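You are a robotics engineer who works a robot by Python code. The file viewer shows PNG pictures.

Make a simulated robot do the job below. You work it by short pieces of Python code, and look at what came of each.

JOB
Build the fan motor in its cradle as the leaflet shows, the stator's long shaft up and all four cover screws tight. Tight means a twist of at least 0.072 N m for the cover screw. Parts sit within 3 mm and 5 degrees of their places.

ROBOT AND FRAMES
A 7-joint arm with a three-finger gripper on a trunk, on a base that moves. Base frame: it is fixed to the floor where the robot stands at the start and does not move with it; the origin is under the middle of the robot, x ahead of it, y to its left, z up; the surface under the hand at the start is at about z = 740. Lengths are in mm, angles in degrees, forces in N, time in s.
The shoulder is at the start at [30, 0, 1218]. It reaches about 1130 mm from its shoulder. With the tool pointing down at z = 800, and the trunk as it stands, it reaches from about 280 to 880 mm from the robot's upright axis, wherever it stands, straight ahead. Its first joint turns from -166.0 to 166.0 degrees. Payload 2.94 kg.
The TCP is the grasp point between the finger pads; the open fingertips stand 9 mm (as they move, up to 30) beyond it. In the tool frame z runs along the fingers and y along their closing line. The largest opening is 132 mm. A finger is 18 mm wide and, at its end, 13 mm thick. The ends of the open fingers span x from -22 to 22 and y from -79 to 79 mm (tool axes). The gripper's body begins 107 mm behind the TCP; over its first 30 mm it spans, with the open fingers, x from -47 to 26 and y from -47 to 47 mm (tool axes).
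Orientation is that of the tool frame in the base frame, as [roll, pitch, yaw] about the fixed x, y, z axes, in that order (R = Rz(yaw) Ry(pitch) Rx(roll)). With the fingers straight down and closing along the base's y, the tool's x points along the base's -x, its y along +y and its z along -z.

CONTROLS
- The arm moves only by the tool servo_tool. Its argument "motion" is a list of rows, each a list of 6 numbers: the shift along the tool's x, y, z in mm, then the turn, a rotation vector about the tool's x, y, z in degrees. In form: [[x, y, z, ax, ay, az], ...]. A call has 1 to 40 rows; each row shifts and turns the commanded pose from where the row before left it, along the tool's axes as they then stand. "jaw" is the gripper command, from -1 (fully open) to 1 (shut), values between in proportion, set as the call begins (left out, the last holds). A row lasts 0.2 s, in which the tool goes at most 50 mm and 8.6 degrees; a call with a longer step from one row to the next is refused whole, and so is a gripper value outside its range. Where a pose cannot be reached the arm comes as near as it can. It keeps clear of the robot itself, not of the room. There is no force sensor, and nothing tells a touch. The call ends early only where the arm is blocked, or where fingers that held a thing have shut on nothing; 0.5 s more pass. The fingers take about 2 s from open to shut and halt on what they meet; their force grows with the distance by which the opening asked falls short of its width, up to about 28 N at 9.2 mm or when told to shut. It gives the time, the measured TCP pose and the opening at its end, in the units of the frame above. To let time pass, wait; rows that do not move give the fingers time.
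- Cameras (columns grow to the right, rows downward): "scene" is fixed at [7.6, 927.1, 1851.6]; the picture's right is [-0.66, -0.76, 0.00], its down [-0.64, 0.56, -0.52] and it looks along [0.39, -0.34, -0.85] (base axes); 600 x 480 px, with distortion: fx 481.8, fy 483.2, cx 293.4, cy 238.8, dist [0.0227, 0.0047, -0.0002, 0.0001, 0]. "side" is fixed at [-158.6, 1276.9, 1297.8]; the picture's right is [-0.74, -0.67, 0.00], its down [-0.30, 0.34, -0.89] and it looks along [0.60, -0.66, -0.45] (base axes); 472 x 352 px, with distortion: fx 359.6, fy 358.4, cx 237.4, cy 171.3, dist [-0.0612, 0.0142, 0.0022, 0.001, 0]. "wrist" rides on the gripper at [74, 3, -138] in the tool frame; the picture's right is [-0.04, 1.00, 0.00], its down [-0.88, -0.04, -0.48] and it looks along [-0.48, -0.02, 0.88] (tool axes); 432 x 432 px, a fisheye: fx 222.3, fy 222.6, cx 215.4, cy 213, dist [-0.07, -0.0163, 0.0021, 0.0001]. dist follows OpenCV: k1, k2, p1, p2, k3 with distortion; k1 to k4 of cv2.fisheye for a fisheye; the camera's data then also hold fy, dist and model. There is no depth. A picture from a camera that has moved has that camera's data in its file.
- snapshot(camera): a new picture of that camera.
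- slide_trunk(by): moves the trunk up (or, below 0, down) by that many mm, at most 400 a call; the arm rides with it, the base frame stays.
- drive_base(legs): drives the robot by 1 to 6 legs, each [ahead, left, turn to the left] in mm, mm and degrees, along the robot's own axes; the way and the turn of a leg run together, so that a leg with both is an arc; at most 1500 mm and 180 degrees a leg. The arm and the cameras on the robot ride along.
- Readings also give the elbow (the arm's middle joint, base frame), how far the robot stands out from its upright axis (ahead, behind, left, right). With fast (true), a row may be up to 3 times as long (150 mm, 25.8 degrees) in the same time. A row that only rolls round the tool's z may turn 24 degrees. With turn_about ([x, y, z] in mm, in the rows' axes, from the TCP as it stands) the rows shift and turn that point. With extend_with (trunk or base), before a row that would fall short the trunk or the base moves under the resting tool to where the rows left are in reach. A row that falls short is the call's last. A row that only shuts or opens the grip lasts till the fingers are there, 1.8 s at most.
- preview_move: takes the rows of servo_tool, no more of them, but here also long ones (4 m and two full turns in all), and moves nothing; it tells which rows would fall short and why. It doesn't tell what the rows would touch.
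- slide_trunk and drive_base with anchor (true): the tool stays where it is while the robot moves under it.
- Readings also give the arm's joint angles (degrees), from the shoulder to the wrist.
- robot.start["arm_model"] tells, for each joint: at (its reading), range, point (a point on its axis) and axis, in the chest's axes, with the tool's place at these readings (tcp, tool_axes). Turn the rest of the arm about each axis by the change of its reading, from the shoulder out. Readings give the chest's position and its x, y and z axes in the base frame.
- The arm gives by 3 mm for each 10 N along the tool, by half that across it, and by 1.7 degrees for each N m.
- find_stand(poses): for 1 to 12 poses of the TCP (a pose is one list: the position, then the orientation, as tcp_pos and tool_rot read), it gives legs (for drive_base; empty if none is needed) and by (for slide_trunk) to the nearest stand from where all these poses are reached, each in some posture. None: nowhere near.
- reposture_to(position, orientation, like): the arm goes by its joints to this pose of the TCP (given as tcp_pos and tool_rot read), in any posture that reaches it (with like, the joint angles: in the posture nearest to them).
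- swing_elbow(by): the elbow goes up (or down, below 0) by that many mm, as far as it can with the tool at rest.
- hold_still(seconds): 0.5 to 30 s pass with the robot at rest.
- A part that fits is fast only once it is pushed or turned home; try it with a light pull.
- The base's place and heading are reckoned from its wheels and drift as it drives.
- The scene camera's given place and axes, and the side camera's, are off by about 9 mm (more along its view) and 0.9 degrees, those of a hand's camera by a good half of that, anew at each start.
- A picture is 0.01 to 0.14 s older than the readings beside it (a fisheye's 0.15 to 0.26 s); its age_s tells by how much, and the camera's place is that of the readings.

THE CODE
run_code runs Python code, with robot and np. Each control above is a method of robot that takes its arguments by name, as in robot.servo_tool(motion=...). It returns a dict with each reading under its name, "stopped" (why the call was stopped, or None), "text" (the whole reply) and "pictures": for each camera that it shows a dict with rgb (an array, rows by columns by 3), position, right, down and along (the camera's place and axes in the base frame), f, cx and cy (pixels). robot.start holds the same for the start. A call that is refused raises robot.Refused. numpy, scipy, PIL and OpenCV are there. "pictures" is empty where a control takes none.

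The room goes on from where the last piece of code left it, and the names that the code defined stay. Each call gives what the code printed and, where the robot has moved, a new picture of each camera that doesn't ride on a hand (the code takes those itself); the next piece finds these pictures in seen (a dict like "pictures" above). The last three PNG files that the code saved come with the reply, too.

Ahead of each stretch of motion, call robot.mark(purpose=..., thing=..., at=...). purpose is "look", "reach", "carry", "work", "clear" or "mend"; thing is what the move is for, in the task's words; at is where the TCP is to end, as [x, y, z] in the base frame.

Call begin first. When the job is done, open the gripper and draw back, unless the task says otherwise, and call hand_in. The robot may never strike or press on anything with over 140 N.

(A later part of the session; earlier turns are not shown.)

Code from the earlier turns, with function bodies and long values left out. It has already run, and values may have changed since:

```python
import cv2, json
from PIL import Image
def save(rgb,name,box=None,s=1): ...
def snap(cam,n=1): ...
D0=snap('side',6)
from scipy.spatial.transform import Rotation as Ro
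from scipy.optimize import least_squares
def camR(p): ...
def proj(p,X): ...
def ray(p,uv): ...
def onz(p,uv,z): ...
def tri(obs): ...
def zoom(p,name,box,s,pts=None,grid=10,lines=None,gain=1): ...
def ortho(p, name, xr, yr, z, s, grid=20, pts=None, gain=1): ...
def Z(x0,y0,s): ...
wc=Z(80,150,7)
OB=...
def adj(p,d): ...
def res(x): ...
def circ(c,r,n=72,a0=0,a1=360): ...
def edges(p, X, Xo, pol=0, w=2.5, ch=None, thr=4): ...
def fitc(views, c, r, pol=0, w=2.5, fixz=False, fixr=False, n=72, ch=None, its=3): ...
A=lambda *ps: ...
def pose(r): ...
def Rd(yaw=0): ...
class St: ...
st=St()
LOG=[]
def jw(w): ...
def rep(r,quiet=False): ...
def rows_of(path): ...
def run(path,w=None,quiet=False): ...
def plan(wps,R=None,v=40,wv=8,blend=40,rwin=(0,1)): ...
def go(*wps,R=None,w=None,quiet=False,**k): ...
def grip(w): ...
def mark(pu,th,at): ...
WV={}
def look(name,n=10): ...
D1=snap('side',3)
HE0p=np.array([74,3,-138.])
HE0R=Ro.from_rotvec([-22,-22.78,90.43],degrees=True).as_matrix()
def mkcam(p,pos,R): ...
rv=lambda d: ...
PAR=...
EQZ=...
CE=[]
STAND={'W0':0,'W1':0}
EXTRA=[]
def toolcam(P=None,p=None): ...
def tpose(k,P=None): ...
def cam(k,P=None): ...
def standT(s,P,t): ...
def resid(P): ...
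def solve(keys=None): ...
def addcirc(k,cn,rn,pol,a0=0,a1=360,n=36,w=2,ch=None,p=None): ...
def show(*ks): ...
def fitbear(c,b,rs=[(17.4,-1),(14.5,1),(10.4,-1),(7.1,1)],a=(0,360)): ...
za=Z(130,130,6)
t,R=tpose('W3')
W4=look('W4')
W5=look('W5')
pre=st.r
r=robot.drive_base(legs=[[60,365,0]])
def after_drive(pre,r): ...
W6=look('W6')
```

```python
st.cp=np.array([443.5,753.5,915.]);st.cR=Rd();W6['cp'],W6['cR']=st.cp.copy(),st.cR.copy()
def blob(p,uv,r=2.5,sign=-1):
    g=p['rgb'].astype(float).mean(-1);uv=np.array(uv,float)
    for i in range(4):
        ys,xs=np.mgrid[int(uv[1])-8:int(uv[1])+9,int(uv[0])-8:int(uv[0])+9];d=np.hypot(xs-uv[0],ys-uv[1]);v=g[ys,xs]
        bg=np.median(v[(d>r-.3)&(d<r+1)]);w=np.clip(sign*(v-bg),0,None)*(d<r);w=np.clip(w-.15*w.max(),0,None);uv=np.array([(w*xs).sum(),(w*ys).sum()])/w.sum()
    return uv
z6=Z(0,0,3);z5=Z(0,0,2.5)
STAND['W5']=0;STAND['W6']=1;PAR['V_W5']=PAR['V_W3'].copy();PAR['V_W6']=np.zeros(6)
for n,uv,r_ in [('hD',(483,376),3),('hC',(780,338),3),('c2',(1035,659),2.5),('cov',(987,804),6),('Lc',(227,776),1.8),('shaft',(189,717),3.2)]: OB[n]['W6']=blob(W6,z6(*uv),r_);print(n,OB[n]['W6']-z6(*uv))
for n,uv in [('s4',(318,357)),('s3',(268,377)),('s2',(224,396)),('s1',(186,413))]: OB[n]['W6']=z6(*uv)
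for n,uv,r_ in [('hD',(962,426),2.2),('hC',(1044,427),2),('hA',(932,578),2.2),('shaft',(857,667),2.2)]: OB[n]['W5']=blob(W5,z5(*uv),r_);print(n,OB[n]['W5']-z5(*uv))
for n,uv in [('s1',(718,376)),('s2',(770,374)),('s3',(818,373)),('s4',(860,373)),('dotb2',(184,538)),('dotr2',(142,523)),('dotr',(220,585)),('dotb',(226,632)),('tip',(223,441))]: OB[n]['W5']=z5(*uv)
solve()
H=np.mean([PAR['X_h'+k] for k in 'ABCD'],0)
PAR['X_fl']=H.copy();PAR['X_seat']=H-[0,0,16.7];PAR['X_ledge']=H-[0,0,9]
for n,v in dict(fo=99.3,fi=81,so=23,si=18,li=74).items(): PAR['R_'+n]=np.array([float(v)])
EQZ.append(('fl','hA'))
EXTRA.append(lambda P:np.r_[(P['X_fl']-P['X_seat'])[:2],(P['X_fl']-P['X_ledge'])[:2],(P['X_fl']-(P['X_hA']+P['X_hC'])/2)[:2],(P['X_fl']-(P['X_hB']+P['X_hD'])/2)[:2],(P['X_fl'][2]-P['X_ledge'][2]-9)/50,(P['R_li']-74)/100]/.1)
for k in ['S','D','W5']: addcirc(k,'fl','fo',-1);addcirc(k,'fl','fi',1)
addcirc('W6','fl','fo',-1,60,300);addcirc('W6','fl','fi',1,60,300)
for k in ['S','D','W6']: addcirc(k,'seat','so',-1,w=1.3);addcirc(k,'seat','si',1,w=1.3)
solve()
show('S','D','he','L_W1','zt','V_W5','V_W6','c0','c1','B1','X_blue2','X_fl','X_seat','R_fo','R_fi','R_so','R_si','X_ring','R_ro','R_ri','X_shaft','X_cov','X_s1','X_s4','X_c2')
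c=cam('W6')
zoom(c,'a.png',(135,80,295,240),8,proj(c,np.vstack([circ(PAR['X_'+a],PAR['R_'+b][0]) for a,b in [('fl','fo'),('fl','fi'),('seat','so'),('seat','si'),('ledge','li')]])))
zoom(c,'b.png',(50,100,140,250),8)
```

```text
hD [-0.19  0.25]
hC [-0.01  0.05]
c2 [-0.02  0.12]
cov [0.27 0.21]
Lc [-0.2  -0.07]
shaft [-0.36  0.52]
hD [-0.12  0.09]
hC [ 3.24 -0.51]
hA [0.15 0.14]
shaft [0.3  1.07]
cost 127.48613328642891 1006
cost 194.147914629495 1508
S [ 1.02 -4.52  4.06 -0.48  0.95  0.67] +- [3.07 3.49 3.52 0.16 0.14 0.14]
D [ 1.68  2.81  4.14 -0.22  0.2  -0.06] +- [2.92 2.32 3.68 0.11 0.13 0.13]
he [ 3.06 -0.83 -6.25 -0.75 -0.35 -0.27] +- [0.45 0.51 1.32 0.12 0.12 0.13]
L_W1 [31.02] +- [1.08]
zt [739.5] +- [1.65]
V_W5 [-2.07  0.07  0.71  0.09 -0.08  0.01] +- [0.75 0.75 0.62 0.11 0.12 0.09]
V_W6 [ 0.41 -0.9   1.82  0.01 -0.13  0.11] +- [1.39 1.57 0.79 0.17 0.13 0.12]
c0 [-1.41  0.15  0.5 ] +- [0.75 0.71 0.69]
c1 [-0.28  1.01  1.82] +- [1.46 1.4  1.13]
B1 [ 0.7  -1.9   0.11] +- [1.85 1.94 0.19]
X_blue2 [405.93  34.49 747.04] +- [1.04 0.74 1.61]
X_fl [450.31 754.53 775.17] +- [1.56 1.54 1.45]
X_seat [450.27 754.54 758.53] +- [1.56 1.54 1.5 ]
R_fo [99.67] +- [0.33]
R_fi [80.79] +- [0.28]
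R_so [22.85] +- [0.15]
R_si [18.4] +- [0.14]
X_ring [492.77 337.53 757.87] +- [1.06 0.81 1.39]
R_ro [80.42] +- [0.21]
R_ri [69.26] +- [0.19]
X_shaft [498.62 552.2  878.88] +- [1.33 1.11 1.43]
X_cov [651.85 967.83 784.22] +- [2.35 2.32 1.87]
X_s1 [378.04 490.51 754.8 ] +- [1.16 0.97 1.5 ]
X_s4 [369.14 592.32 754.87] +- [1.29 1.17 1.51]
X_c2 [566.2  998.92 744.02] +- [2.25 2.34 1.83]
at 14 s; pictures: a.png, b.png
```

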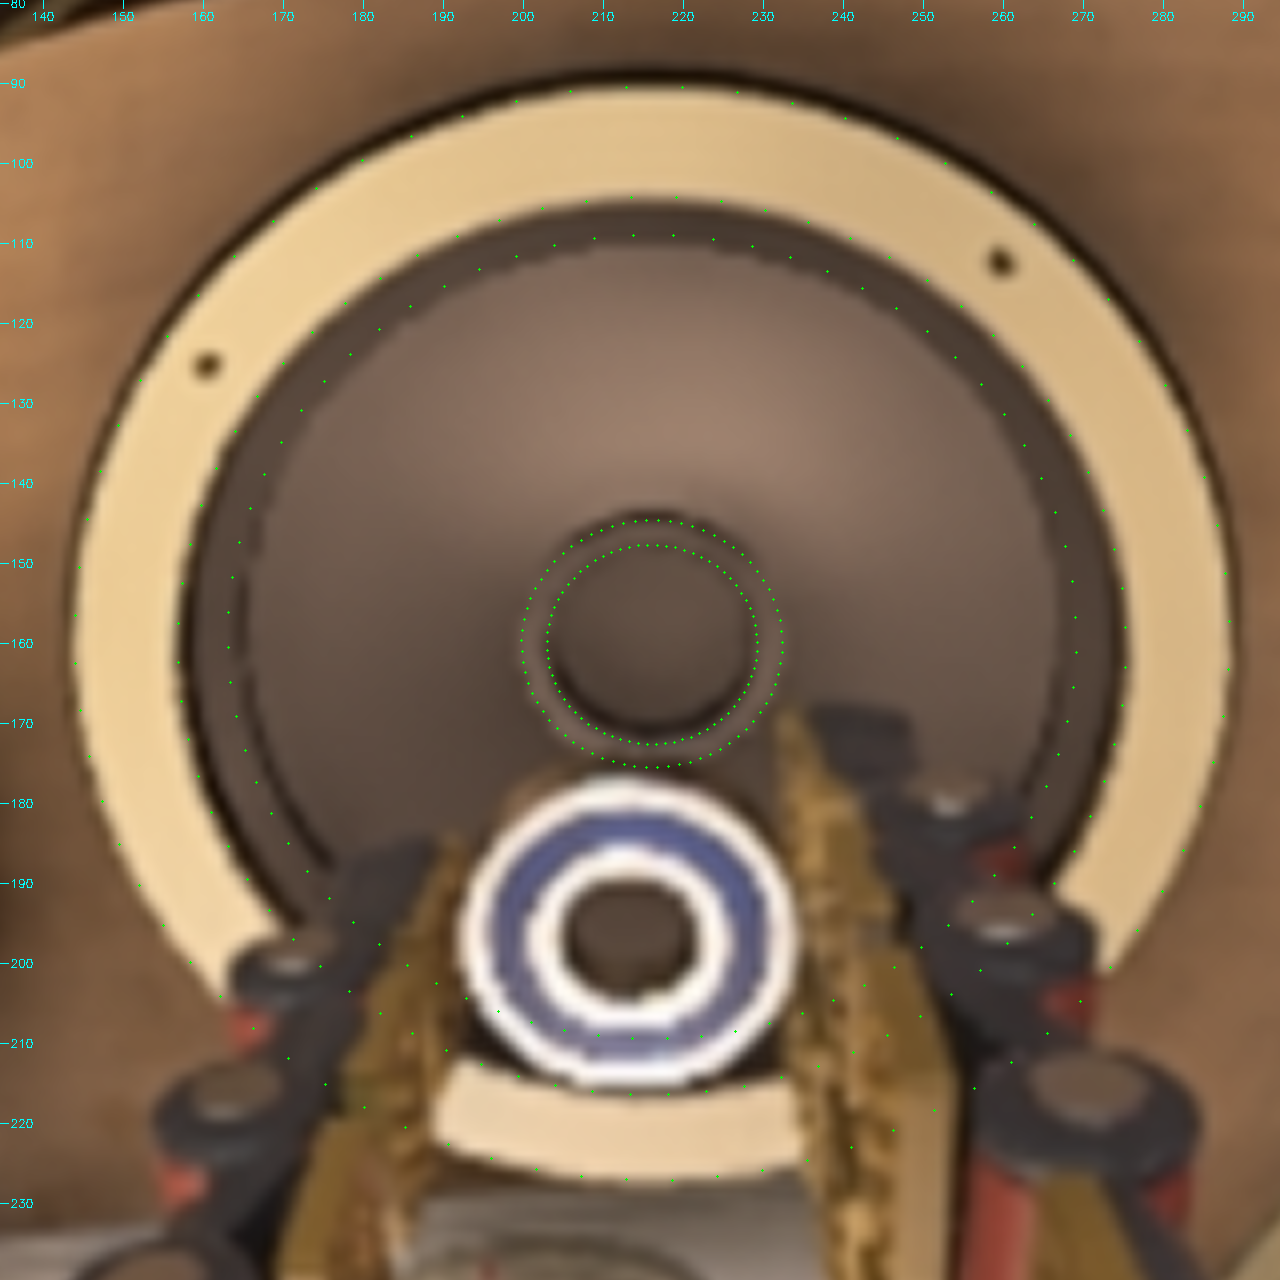

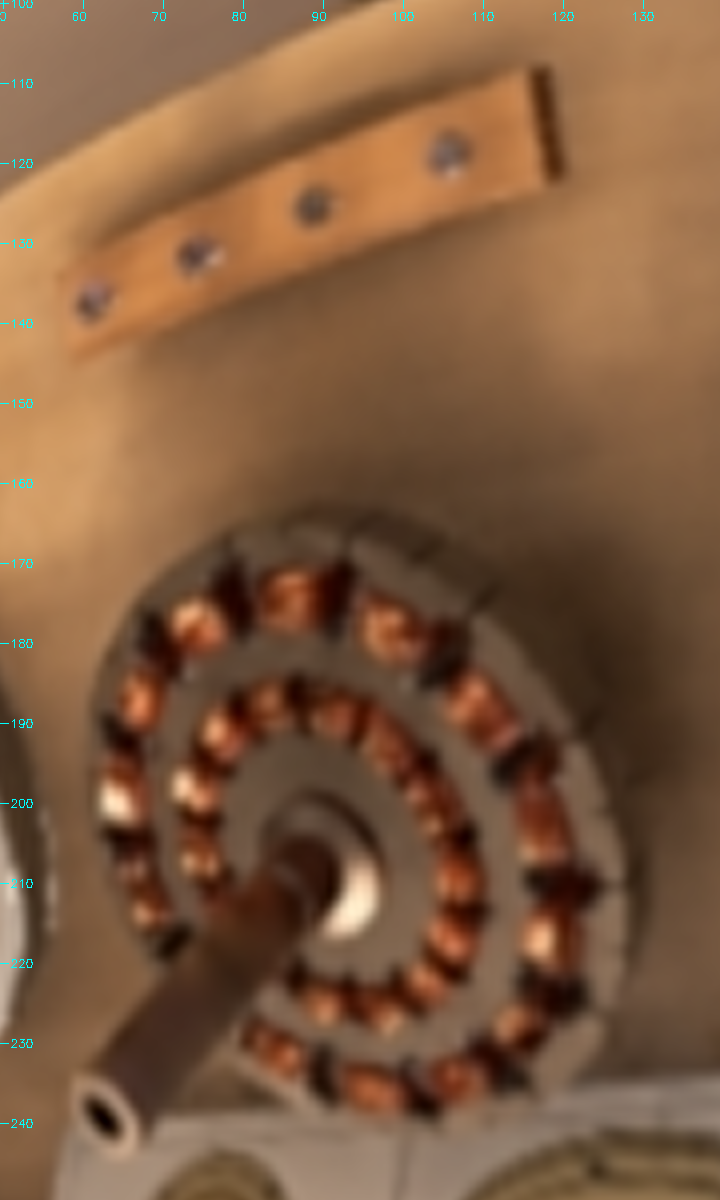

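```python
del OB['hC']['W5']
def relcam(p):
    R=Rd();return mkcam(p,R@(HE0p+HE0R@PAR['he'][:3]),R@HE0R@rv(PAR['he'][3:]))
for p in (W4,W6): o=fitbear(relcam(p),[0,0,-25])
bo=o[:,:3].mean(0);print(bo)
def rebase(k):
    t,R=tpose(k);st.cp,st.cR=t.copy(),R.copy()
t,R=tpose('W6');off=t-st.cp
go(np.r_[(PAR['X_seat']-bo-off)[:2],860],np.r_[(PAR['X_seat']-bo-off)[:2],800-off[2]],v=30)
W7=look('W7');STAND['W7']=1;PAR['V_W7']=PAR['V_W6'].copy();c=cam('W7')
def hov(k,name='a.png',box=(90,70,340,300),s=5):
    c=cam(k);zoom(c,name,box,s,proj(c,np.vstack([circ(PAR['X_'+a],PAR['R_'+b][0]) for a,b in [('fl','fo'),('fl','fi'),('seat','so'),('seat','si')]]+[[PAR['X_'+n] for n in OB]])))
hov('W7')
```

```text
[  0.89   0.12 -25.    17.59] 0.11
[  0.77   0.12 -25.    14.77] 0.1
[  1.     0.06 -25.    10.54] 0.2
[  0.74   0.18 -25.     7.28] 0.11
[  0.87   0.07 -25.    17.62] 0.2
[  0.76   0.1  -25.    14.72] 0.1
[  0.95   0.09 -25.    10.59] 0.2
[  0.71   0.14 -25.     7.28] 0.11
[  0.82   0.1  -25.  ]
t 15.9 p [448.8 757.7 798.7] rot [179.9, 0.1, -179.9] w 34.5 | p-cmd [-0.23  2.35  0.52] rot-cmd [ 0.1 -0.1  0.1] stop None
at 16 s; pictures: scene, side, a.png
```

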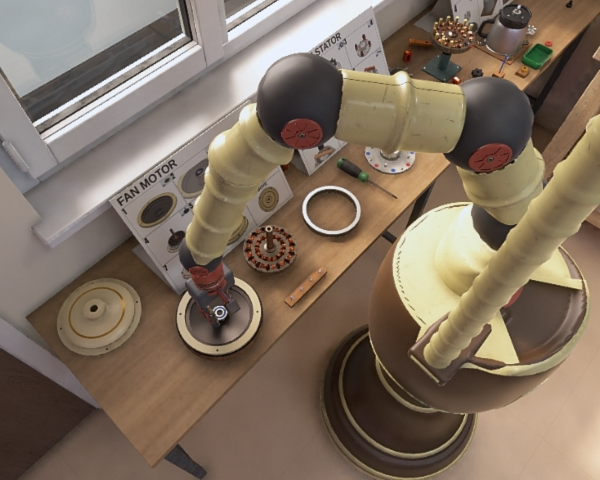

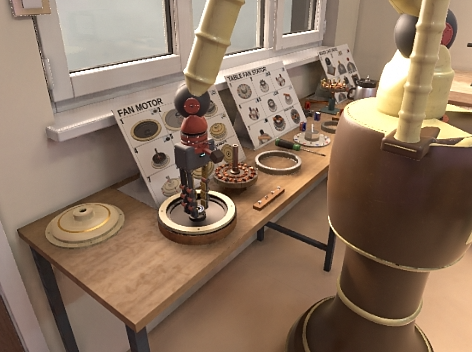

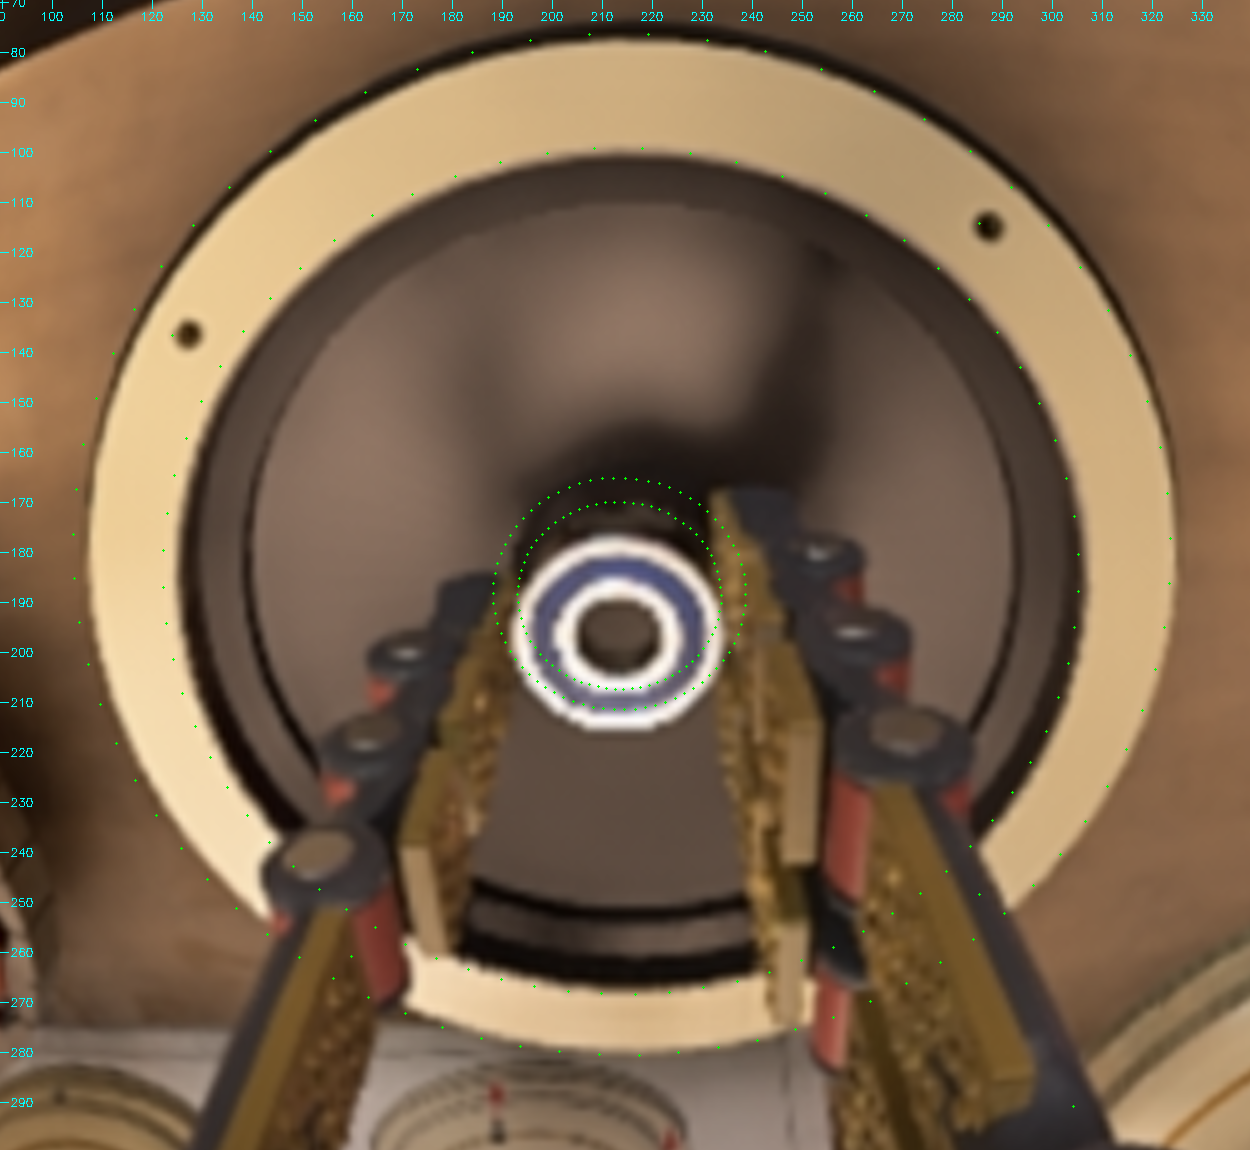

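```python
z7=Z(90,70,5)
OB['hD']['W7']=blob(W7,z7(188,334),4.5);OB['hC']['W7']=blob(W7,z7(988,227),4.5)
W7['sig']=2;W6['sig']=2
solve(['V_W7'])
def addarcs(k,cn,rn,pol,arcs,w=2,step=8,ch=None):
    es=[]
    for a0,a1 in arcs:
        addcirc(k,cn,rn,pol,a0,a1,max(3,int((a1-a0)/step)),w,ch);es.append(CE.pop())
    CE.append((k,cn,rn)+tuple(np.concatenate([e[i] for e in es]) for i in (3,4,5)))
for rn,pol in[('fo',-1),('fi',1)]: addarcs('W7','fl',rn,pol,[(55,305),(-20,15)]);addarcs('W6','fl',rn,pol,[(60,305),(-18,15)])
solve()
show('he','V_W6','V_W7','X_fl','X_seat','R_fo','R_fi','R_si')
def inhand(k,v): t,R=tpose(k);return t+R@Rd().T@np.array(v)
o=fitbear(relcam(W7),[0,0,-24.3]);bo=o[:,:3].mean(0)
print('bearing top',inhand('W7',bo),'delta',PAR['X_seat']-inhand('W7',bo))
for e in CE[-4:]:
    k,cn,rn,a,u,nn=e;print(k,rn,((proj(cam(k),PAR['X_'+cn]+PAR['R_'+rn][0]*np.c_[np.cos(a),np.sin(a),0*a])-u)*nn).sum(1))
hov('W7','a.png',(0,0,432,432),3)
D7=adj(snap('side',3),PAR['D']);S7=adj(snap('scene',3),PAR['S']);b=inhand('W7',bo)
pts=np.vstack([circ(b,17.5,24),circ(PAR['X_seat'],23,24)])
Image.fromarray(np.hstack([zoom(D7,None,(177,190,217,230),16,proj(D7,pts)),zoom(S7,None,(200,294,240,334),16,proj(S7,pts))])).save('b.png')
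```

```text
cost 186.56340008984617 1522
cost 195.4255169646351 1588
he [ 3.24 -0.81 -6.35 -0.75 -0.4  -0.3 ] +- [0.43 0.48 1.34 0.11 0.11 0.12]
V_W6 [ 0.48 -0.62  1.24  0.1  -0.12  0.12] +- [1.39 1.56 0.76 0.16 0.13 0.12]
V_W7 [-0.41 -2.58  3.28 -0.04 -0.13  0.16] +- [1.38 1.54 0.73 0.18 0.13 0.18]
X_fl [450.41 754.95 774.61] +- [1.55 1.53 1.47]
X_seat [450.35 754.95 757.9 ] +- [1.55 1.53 1.51]
R_fo [99.7] +- [0.32]
R_fi [80.89] +- [0.27]
R_si [18.41] +- [0.14]
[  0.55   0.08 -24.3   17.59] 0.19
[  0.45   0.13 -24.3   14.67] 0.11
[  0.61   0.15 -24.3   10.57] 0.2
[  0.43   0.19 -24.3    7.26] 0.11
bearing top [449.19 752.89 777.16] delta [  1.16   2.07 -19.25]
W7 fo [ 0.1   0.11  0.   -0.11  0.07 -0.06  0.4   0.06  0.01 -0.14 -0.29 -0.23 -0.17  0.09 -0.34  0.14 -0.08  0.12  0.31  0.11  0.11  0.11  0.12  0.33  0.23  0.24
  0.15  0.07  0.08 -0.1   0.02  0.19  0.11  0.05  0.28]
W6 fo [ 0.03  0.03  0.22 -0.19 -0.09 -0.   -0.11 -0.21 -0.12 -0.13 -0.13 -0.14 -0.14 -0.05 -0.05 -0.05  0.14  0.24 -0.05  0.05 -0.05  0.06  0.07  0.18  0.08 -0.21
  0.1  -0.09  0.02 -0.17 -0.34 -0.14  0.16 -0.14]
W7 fi [-0.63 -0.12 -0.23 -0.64 -0.06 -0.59  0.08  0.24  0.3   0.35  0.31  0.27  0.14  0.21  0.19  0.37 -0.14  0.46 -0.25 -0.25 -0.24 -0.04 -0.24 -0.33 -0.02 -0.22
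 -0.01 -0.2   0.12  0.13 -0.26  0.19  0.01 -0.16  0.27]
W6 fi [-0.02 -0.12  0.07 -0.13 -0.24 -0.45 -0.15 -0.06  0.13  0.23  0.32  0.32  0.31  0.31  0.3   0.2   0.2   0.1   0.1   0.    0.   -0.19 -0.18 -0.28 -0.27 -0.26
 -0.15 -0.04 -0.14 -0.13 -0.4  -0.8  -0.5  -0.  ]
at 16 s; pictures: a.png, b.png
```

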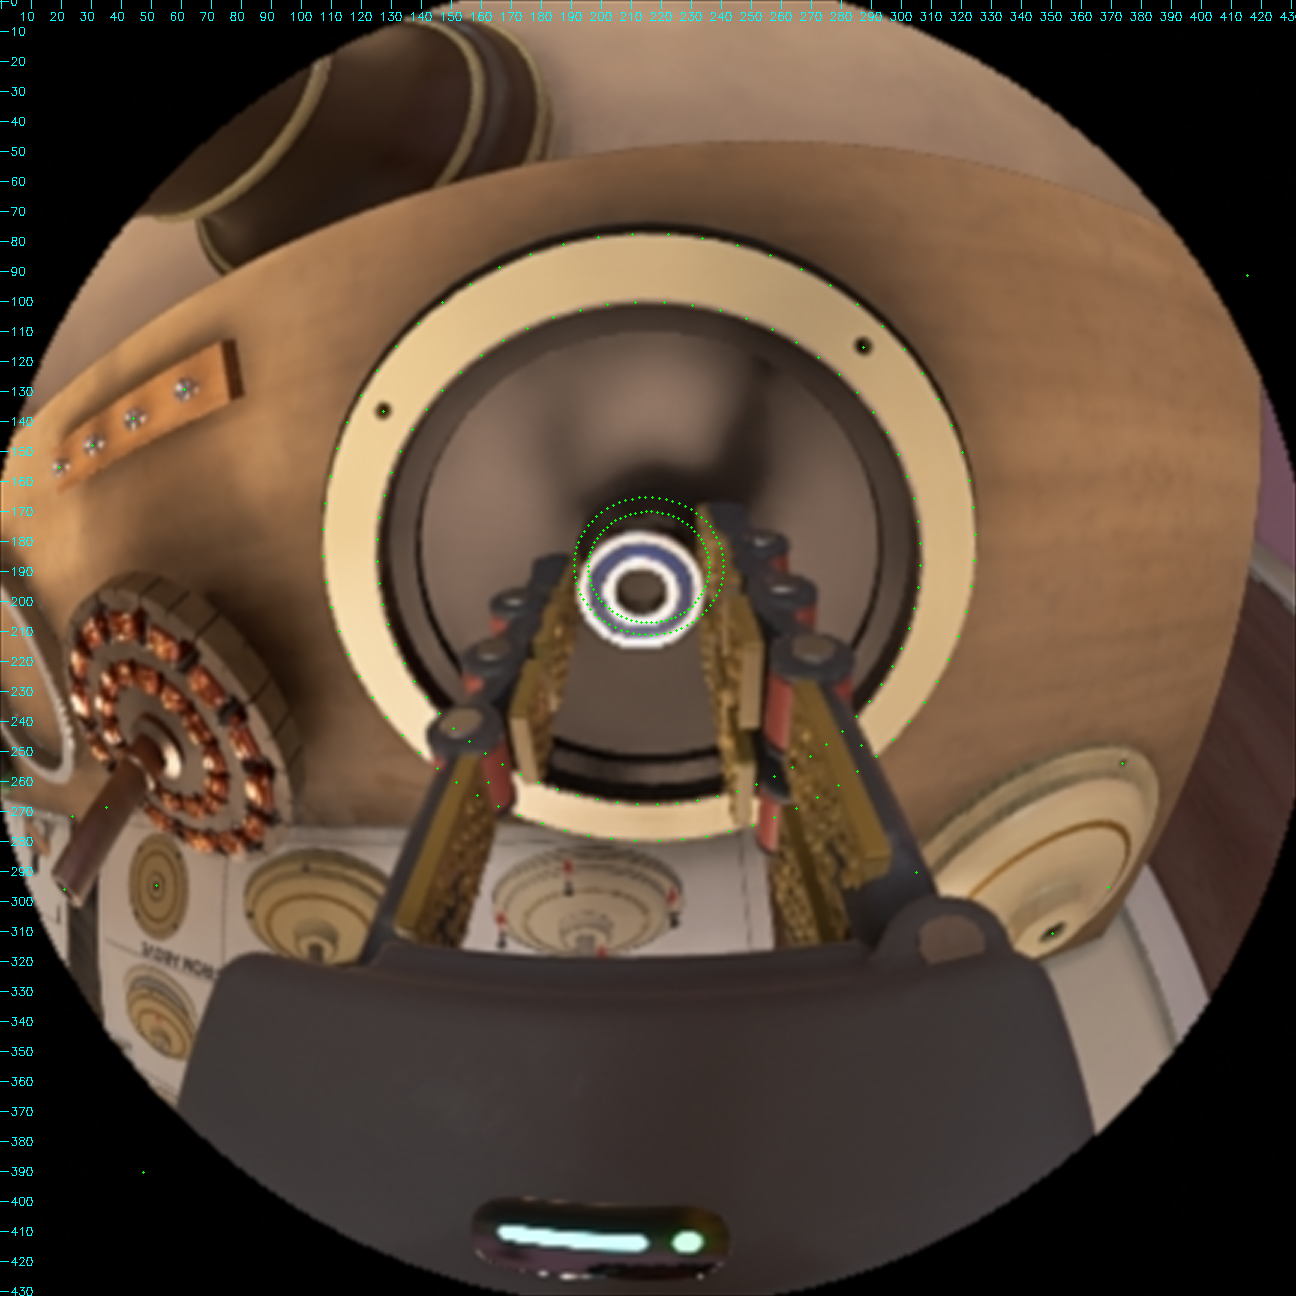

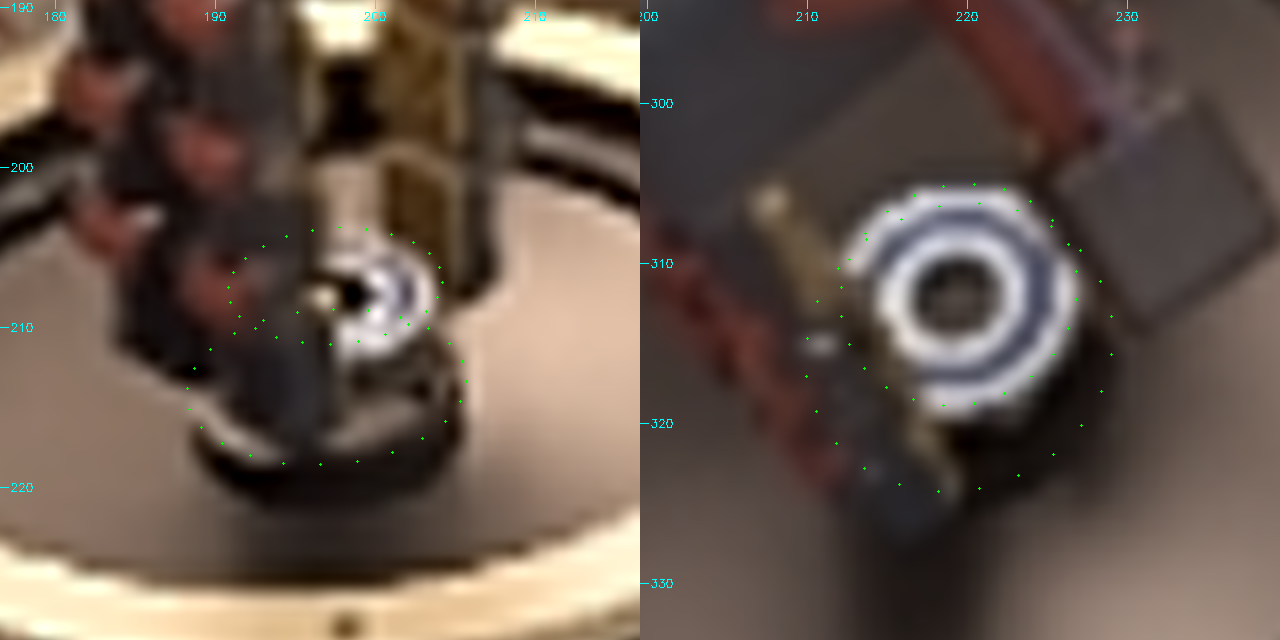

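```python
print([PAR['R_b%d'%i] for i in (1,2,3,4)])
c=cam('W7')
def fitmulti(views,c0,rs,fixz=False):
    # common centre for several concentric edges, radii known up to a per-view bloom in px
    x=np.r_[c0,np.zeros(len(views))]
    for it in range(3):
        E=[[edges(p,circ(x[:3],r,48,a0,a1),circ(x[:3],r+1,48,a0,a1),pol,1.2,[0,1,0]) for r,pol in rs] for p,a0,a1 in views]
        def f(y): return np.concatenate([((((proj(p,circ(y[:3],r,48,a0,a1))-e[0])*e[1]).sum(1))-pol*y[3+i])[e[2]] for i,((p,a0,a1),Es) in enumerate(zip(views,E)) for (r,pol),e in zip(rs,Es)]+[[(y[2]-c0[2])*(100 if fixz else 0)]])
        x=least_squares(f,x,loss='soft_l1',f_scale=.25).x
    return x
RB=[(PAR['R_b%d'%i][0],s) for i,s in zip((1,2,3,4),(-1,1,-1,1))]
print('W',fitmulti([(c,0,360)],b,RB));print('W+S',fitmulti([(c,0,360),(S7,130,410)],b,RB))
print('S hole',onz(S7,blob(S7,(219.2,312.2),3),b[2]),'b',b)
z4=Z(150,140,7);STAND['W4']=0;PAR['V_W4']=PAR['V_W3'].copy();W4['sig']=2
OB['dotr2']['W4']=z4(587,753);OB['dotb4']=dict(W3=Z(130,130,6)(360,801),W4=z4(286,884),W5=z5(121,548),W0=wc(92,461));PAR['X_dotb4']=onz(cam('W3'),OB['dotb4']['W3'],744.7);EQZ.append(('dotb','dotb4'))
solve(['V_W4','X_dotb4']);show('V_W3','V_W4');print(fitmulti([(cam('W4'),0,360)],PAR['X_blue2']+[.5,0,0],RB),fitmulti([(cam('W3'),0,360)],PAR['X_blue2'],RB))
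for l in LOG: print(l[2]['joint angles'],l[2]['chest position'],l[2]['trunk travel left (down, up)'])
```

```text
[array([17.44]), array([14.72]), array([10.43]), array([7.22])]
W [448.83 752.92 777.93   0.08]
W+S [449.26 752.97 776.98   0.08   0.19]
S hole [449.36 753.32 777.16] b [449.19 752.89 777.16]
cost 196.82422262245882 1611
V_W3 [-0.72  0.04  0.82  0.04 -0.05 -0.07] +- None
V_W4 [-1.28 -0.43  0.37  0.2  -0.09 -0.11] +- [0.66 0.29 0.78 0.15 0.15 0.15]
[405.8   34.22 747.69   0.03] [405.78  34.4  747.22   0.  ]
[-14.8, 16.7, 46.2, 107.5, 0.1, 9.4, 14.7] [4.4, 2.6, 1217.7] [-282.0, 258.0]
[-14.8, 23.0, 48.8, 102.9, 0.2, 5.0, 14.7] [4.7, 2.7, 1217.7] [-282.0, 258.0]
[-5.1, 21.8, 50.2, 104.7, 0.5, 3.0, 4.7] [5.6, 1.7, 1217.8] [-282.0, 258.0]
[-5.1, 22.1, 50.4, 104.6, 0.4, 2.7, 4.8] [5.7, 1.7, 1217.8] [-282.0, 258.0]
[-5.0, 21.8, 50.8, 104.3, 2.9, 2.8, 2.2] [5.4, 1.6, 1217.8] [-282.0, 258.0]
[-47.2, 18.8, 35.5, 96.2, 0.0, 29.1, 47.2] [3.7, 5.3, 1216.9] [-282.0, 258.0]
[-47.1, 18.6, 35.5, 96.4, 0.1, 29.0, 47.1] [61.8, 374.9, 1217.2] [-282.0, 258.0]
[-46.9, 31.1, 39.6, 89.0, 0.0, 19.8, 46.9] [64.2, 375.1, 1216.7] [-282.0, 258.0]
at 16 s; pictures: none, as the robot has not moved
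```

```python
def rel(d,**k): return go(st.cp+np.array(d,float),**k)
st.last='W7'
def loc(k,arcs=[(55,305),(-20,15)],holes=('hD','hC'),inner=True,new=True):
    p=look(k) if new else WV[k];p['sig']=3;STAND[k]=1
    if new: PAR['V_'+k]=PAR['V_'+st.last].copy()
    st.last=k
    for w in (4,1.5):
        for h in holes: OB[h][k]=blob(p,proj(cam(k),PAR['X_'+h]),5.5 if w>2 else 4.5)
        addarcs(k,'fl','fo',-1,arcs,w)
        if inner: addarcs(k,'fl','fi',1,arcs,w)
        solve(['V_'+k])
    print(k,'V',PAR['V_'+k],'tool',tpose(k)[0]);return cam(k)
rel([1.15,1.95,-6],v=10)
c=loc('W8');b=inhand('W8',bo);print('bearing',b,'delta',PAR['X_seat']-b)
S_=adj(snap('scene',3),PAR['S']);print('W+S',fitmulti([(c,0,360),(S_,130,410)],b,RB))
```

```text
t 16.8 p [449.7 759.4 793.8] rot [179.9, 0.1, -179.9] w 34.5 | p-cmd [-0.48  2.1   1.62] rot-cmd [ 0.1 -0.1  0.1] stop None
cost 207.42704943868438 1697
cost 204.39350066418044 1696
W8 V [-0.36 -2.27  1.05  0.07 -0.18  0.15] tool [449.83 755.02 793.23]
bearing [450.41 755.19 768.93] delta [ -0.06  -0.24 -11.03]
W+S [450.25 755.23 769.39   0.08   0.18]
at 17 s; pictures: scene, side
```

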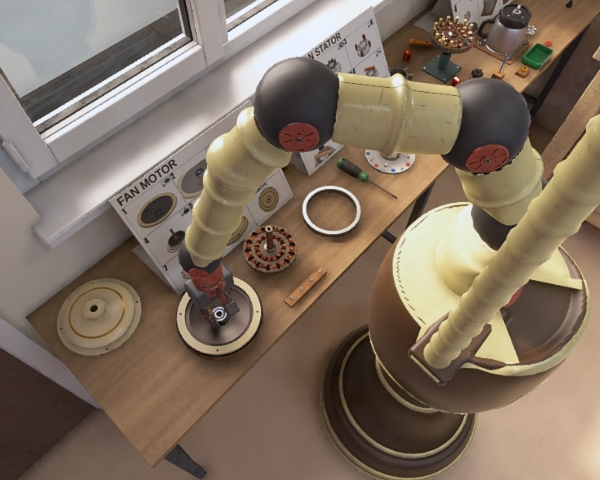

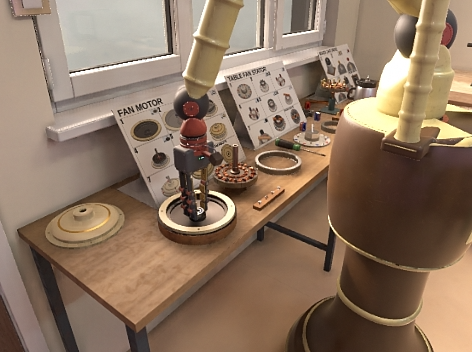

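```python
rel([0,-.2,-4],v=6)
fr=[robot.snapshot(camera='wrist')['pictures']['wrist'] for i in range(12)]
g=[f['rgb'].astype(np.float32).mean(-1)[60:160,100:330] for f in fr]
print([np.round(cv2.phaseCorrelate(g[-1].copy(),a.copy())[0],2) for a in g[:4]],[f['age_s'] for f in fr])
c=loc('W9');b=inhand('W9',bo);print('bearing',b,'delta',PAR['X_seat']-b)
S_=adj(snap('scene',3),PAR['S']);print('W+S',fitmulti([(c,0,360),(S_,130,410)],b,RB))
def fixed(name,X,hw=22,s=14,pts=None,gain=1):
    ims=[]
    for cn,k in(('side','D'),('scene','S')):
        p=adj(snap(cn,3),PAR[k]);u=proj(p,X).astype(int);setattr(st,k,p)
        ims.append(zoom(p,None,(u[0]-hw,u[1]-hw,u[0]+hw,u[1]+hw),s,None if pts is None else proj(p,pts),gain=gain))
    Image.fromarray(np.hstack(ims)).save(name)
fixed('b.png',b);zoom(c,'a.png',(170,150,260,240),8,gain=1.5)
```

```text
t 17.5 p [450.3 759.9 790.1] rot [180.0, 0.0, 180.0] w 34.5 | p-cmd [0.12 2.8  1.92] rot-cmd [0. 0. 0.] stop None
[array([0.01, 0.02]), array([-0.02,  0.02]), array([-0.03,  0.01]), array([-0.01,  0.01])] [0.234, 0.234, 0.234, 0.234, 0.234, 0.234, 0.234, 0.234, 0.234, 0.234, 0.234, 0.234]
cost 222.56312571829596 1782
cost 215.10886415660173 1782
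W9 V [-0.09 -1.88  3.17 -0.04 -0.13  0.1 ] tool [450.1  755.22 791.35]
bearing [450.66 755.34 767.05] delta [-0.31 -0.39 -9.15]
W+S [450.25 755.37 767.99   0.1    0.21]
at 18 s; pictures: scene, side, b.png, a.png
```

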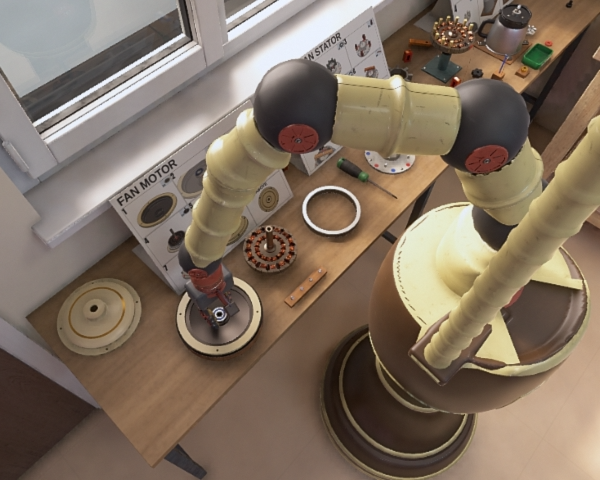

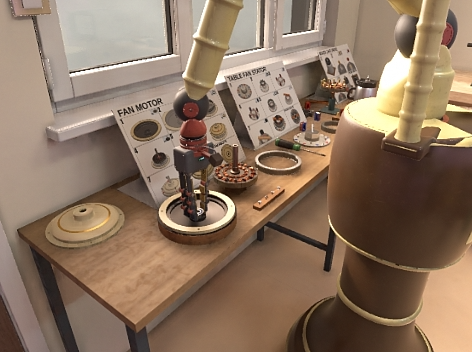

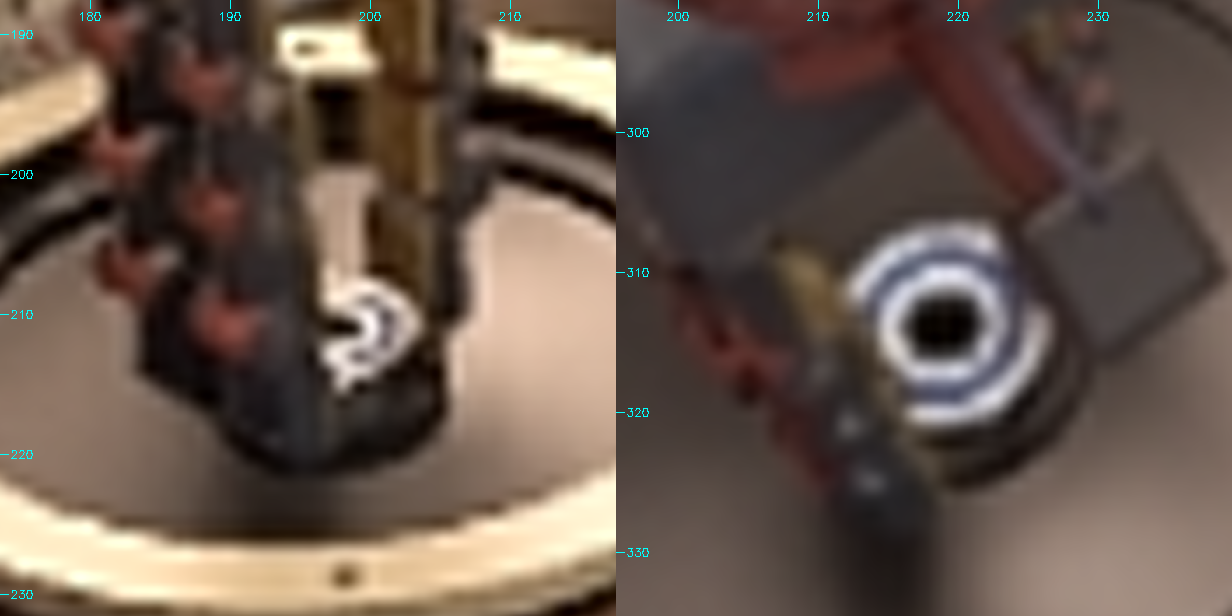

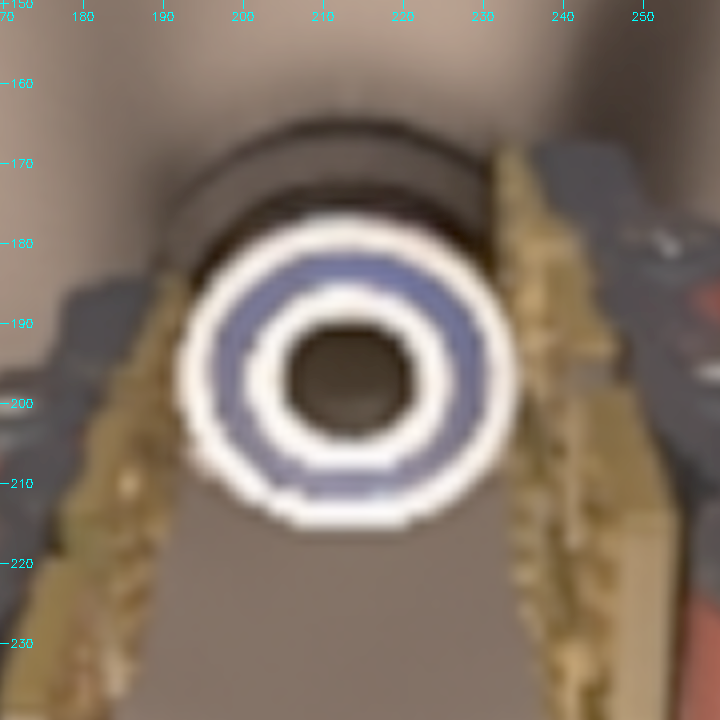

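```python
AM=robot.start['arm_model']
def fk_chest(q):
    R=np.eye(3);t=np.zeros(3);js=[]
    for a,pt,q0,qq in zip(AM['axis'],AM['point'],AM['at'],q):
        js.append(R@np.array(pt)+t)
        a=np.array(a)/np.linalg.norm(a);Rj=rv(a*(qq-q0));tj=np.array(pt)-Rj@pt;t=R@tj+t;R=R@Rj
    return R@np.array(AM['tcp'])+t,R@np.array(AM['tool_axes']).T,np.array(js)
def fk(r):
    t,R,_=fk_chest(r['joint angles']);C=np.array(r['chest axes']).T;return C@t+r['chest position'],C@R
for cp,cR,r in LOG:
    t,R=fk(r);print(r['t'],'fk-cmd',t-cp,Ro.from_matrix(R@cR.T).as_rotvec(degrees=True),'tcp-cmd',np.array(r['tcp_pos'])-cp,r['joint angles'],r['chest position'],r['elbow'])
for k,p in WV.items(): print(k,'cam-cmd',p['position']-p['tR']@HE0p-p['cp'],'tcp-cmd',p['tp']-p['cp'],'V',PAR['V_'+k])
```

```text
3.4 fk-cmd [-4.29 -2.24  4.35] [ 0.15 -0.11  0.01] tcp-cmd [-3.2 -0.7  0.4] [-14.8, 16.7, 46.2, 107.5, 0.1, 9.4, 14.7] [4.4, 2.6, 1217.7] [301.3, 75.0, 1494.5]
4.8 fk-cmd [-3.72 -2.43  4.75] [ 0.17 -0.19 -0.09] tcp-cmd [-2.  -0.1  1.6] [-14.8, 23.0, 48.8, 102.9, 0.2, 5.0, 14.7] [4.7, 2.7, 1217.7] [331.6, 79.4, 1452.0]
6.9 fk-cmd [-2.02 -2.76  4.27] [ 0.16 -0.2  -0.1 ] tcp-cmd [-0.8 -0.6  1.4] [-5.1, 21.8, 50.2, 104.7, 0.5, 3.0, 4.7] [5.6, 1.7, 1217.8] [335.3, 28.5, 1454.7]
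7.3 fk-cmd [-3.25 -2.43  3.88] [ 0.14 -0.1  -0.09] tcp-cmd [-2.1  0.5  0.5] [-5.1, 22.1, 50.4, 104.6, 0.4, 2.7, 4.8] [5.7, 1.7, 1217.8] [339.2, 29.2, 1450.8]
8.6 fk-cmd [-2.58 -2.48  4.22] [ 0.28 -0.2  -0.09] tcp-cmd [-0.8 -0.2  1.5] [-5.0, 21.8, 50.8, 104.3, 2.9, 2.8, 2.2] [5.4, 1.6, 1217.8] [337.0, 27.9, 1452.8]
11.7 fk-cmd [-4.89 -2.84  3.98] [ 0.25 -0.23  0.01] tcp-cmd [-1.3  0.1  0.8] [-47.2, 18.8, 35.5, 96.2, 0.0, 29.1, 47.2] [3.7, 5.3, 1216.9] [218.7, 205.4, 1526.6]
14.3 fk-cmd [ 0.9  -3.86  5.66] [ 0.41 -0.26 -0.46] tcp-cmd [ 3.06 -1.47  1.8 ] [-47.1, 18.6, 35.5, 96.4, 0.1, 29.0, 47.1] [61.8, 374.9, 1217.2] [275.5, 575.7, 1524.9]
15.9 fk-cmd [-0.58 -0.7   4.06] [ 0.29 -0.27  0.12] tcp-cmd [-0.23  2.35  0.52] [-46.9, 31.1, 39.6, 89.0, 0.0, 19.8, 46.9] [64.2, 375.1, 1216.7] [320.5, 620.3, 1446.1]
16.8 fk-cmd [-0.91 -0.47  4.08] [ 0.3  -0.27  0.12] tcp-cmd [-0.48  2.1   1.62] [-47.0, 32.0, 39.6, 88.3, 0.0, 19.6, 47.0] [64.2, 375.0, 1216.7] [321.8, 621.1, 1439.5]
17.5 fk-cmd [-0.61 -1.22  5.63] [ 0.17 -0.16  0.02] tcp-cmd [0.12 2.8  1.92] [-46.9, 32.4, 39.6, 88.0, 0.0, 19.7, 47.0] [63.7, 374.6, 1216.7] [326.9, 624.8, 1435.4]
W0 cam-cmd [-1.34 -0.84 -1.62] tcp-cmd [0. 0. 0.] V [-0.64  0.92 -0.13  0.14 -0.09  0.03]
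W1 cam-cmd [-0.8  1.   1.1] tcp-cmd [-3.2 -0.7  0.4] V [-1.6   0.14 -0.45  0.    0.11 -0.05]
W2 cam-cmd [-2.51  0.17  0.6 ] tcp-cmd [-2.  -0.1  1.6] V [-1.82 -0.38  0.57  0.06  0.01 -0.04]
Traceback (most recent call last):
  File "code23", line 13, in <module>
    for k,p in WV.items(): print(k,'cam-cmd',p['position']-p['tR']@HE0p-p['cp'],'tcp-cmd',p['tp']-p['cp'],'V',PAR['V_'+k])
                                                                                                              ~~~^^^^^^^^
KeyError: 'V_W2b'
at 18 s; pictures: none, as the robot has not moved
```

```python
W9b=snap('wrist',30);c=cam('W9');c['rgb']=W9b['rgb']
t,R=tpose('W9')
tips=np.array([t+R@np.array(v) for v in [(22,17.3,31),(9,-17.3,31),(22,30,31),(9,-30,31)]])
pts=np.vstack([circ(PAR['X_seat'],22.85,12,120,250),circ(PAR['X_seat'],18.4,12,120,250),tips])
zoom(c,'a.png',(170,155,260,225),14,proj(c,pts),gain=1.8)
c3=cam('W2');bb=PAR['X_blue2']
zoom(c3,'b.png',(110,160,170,220),16,proj(c3,np.vstack([circ(bb,17.44,24),circ(bb-[0,0,8],17.44,12,60,220),circ(bb-[0,0,11],17.44,12,60,220)])),gain=1.2)
d=adj(D1,PAR['D']);d0=adj(D0,PAR['D']);zoom(d0,'c.png',(180,200,215,230),30,proj(d0,np.vstack([circ(PAR['X_seat'],22.85,24),circ(PAR['X_seat']-[0,0,8],22.85,12,50,230),circ(PAR['X_seat']-[0,0,8],18.4,12,230,410)])))
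```

```text
at 18 s; pictures: a.png, b.png, c.png
```

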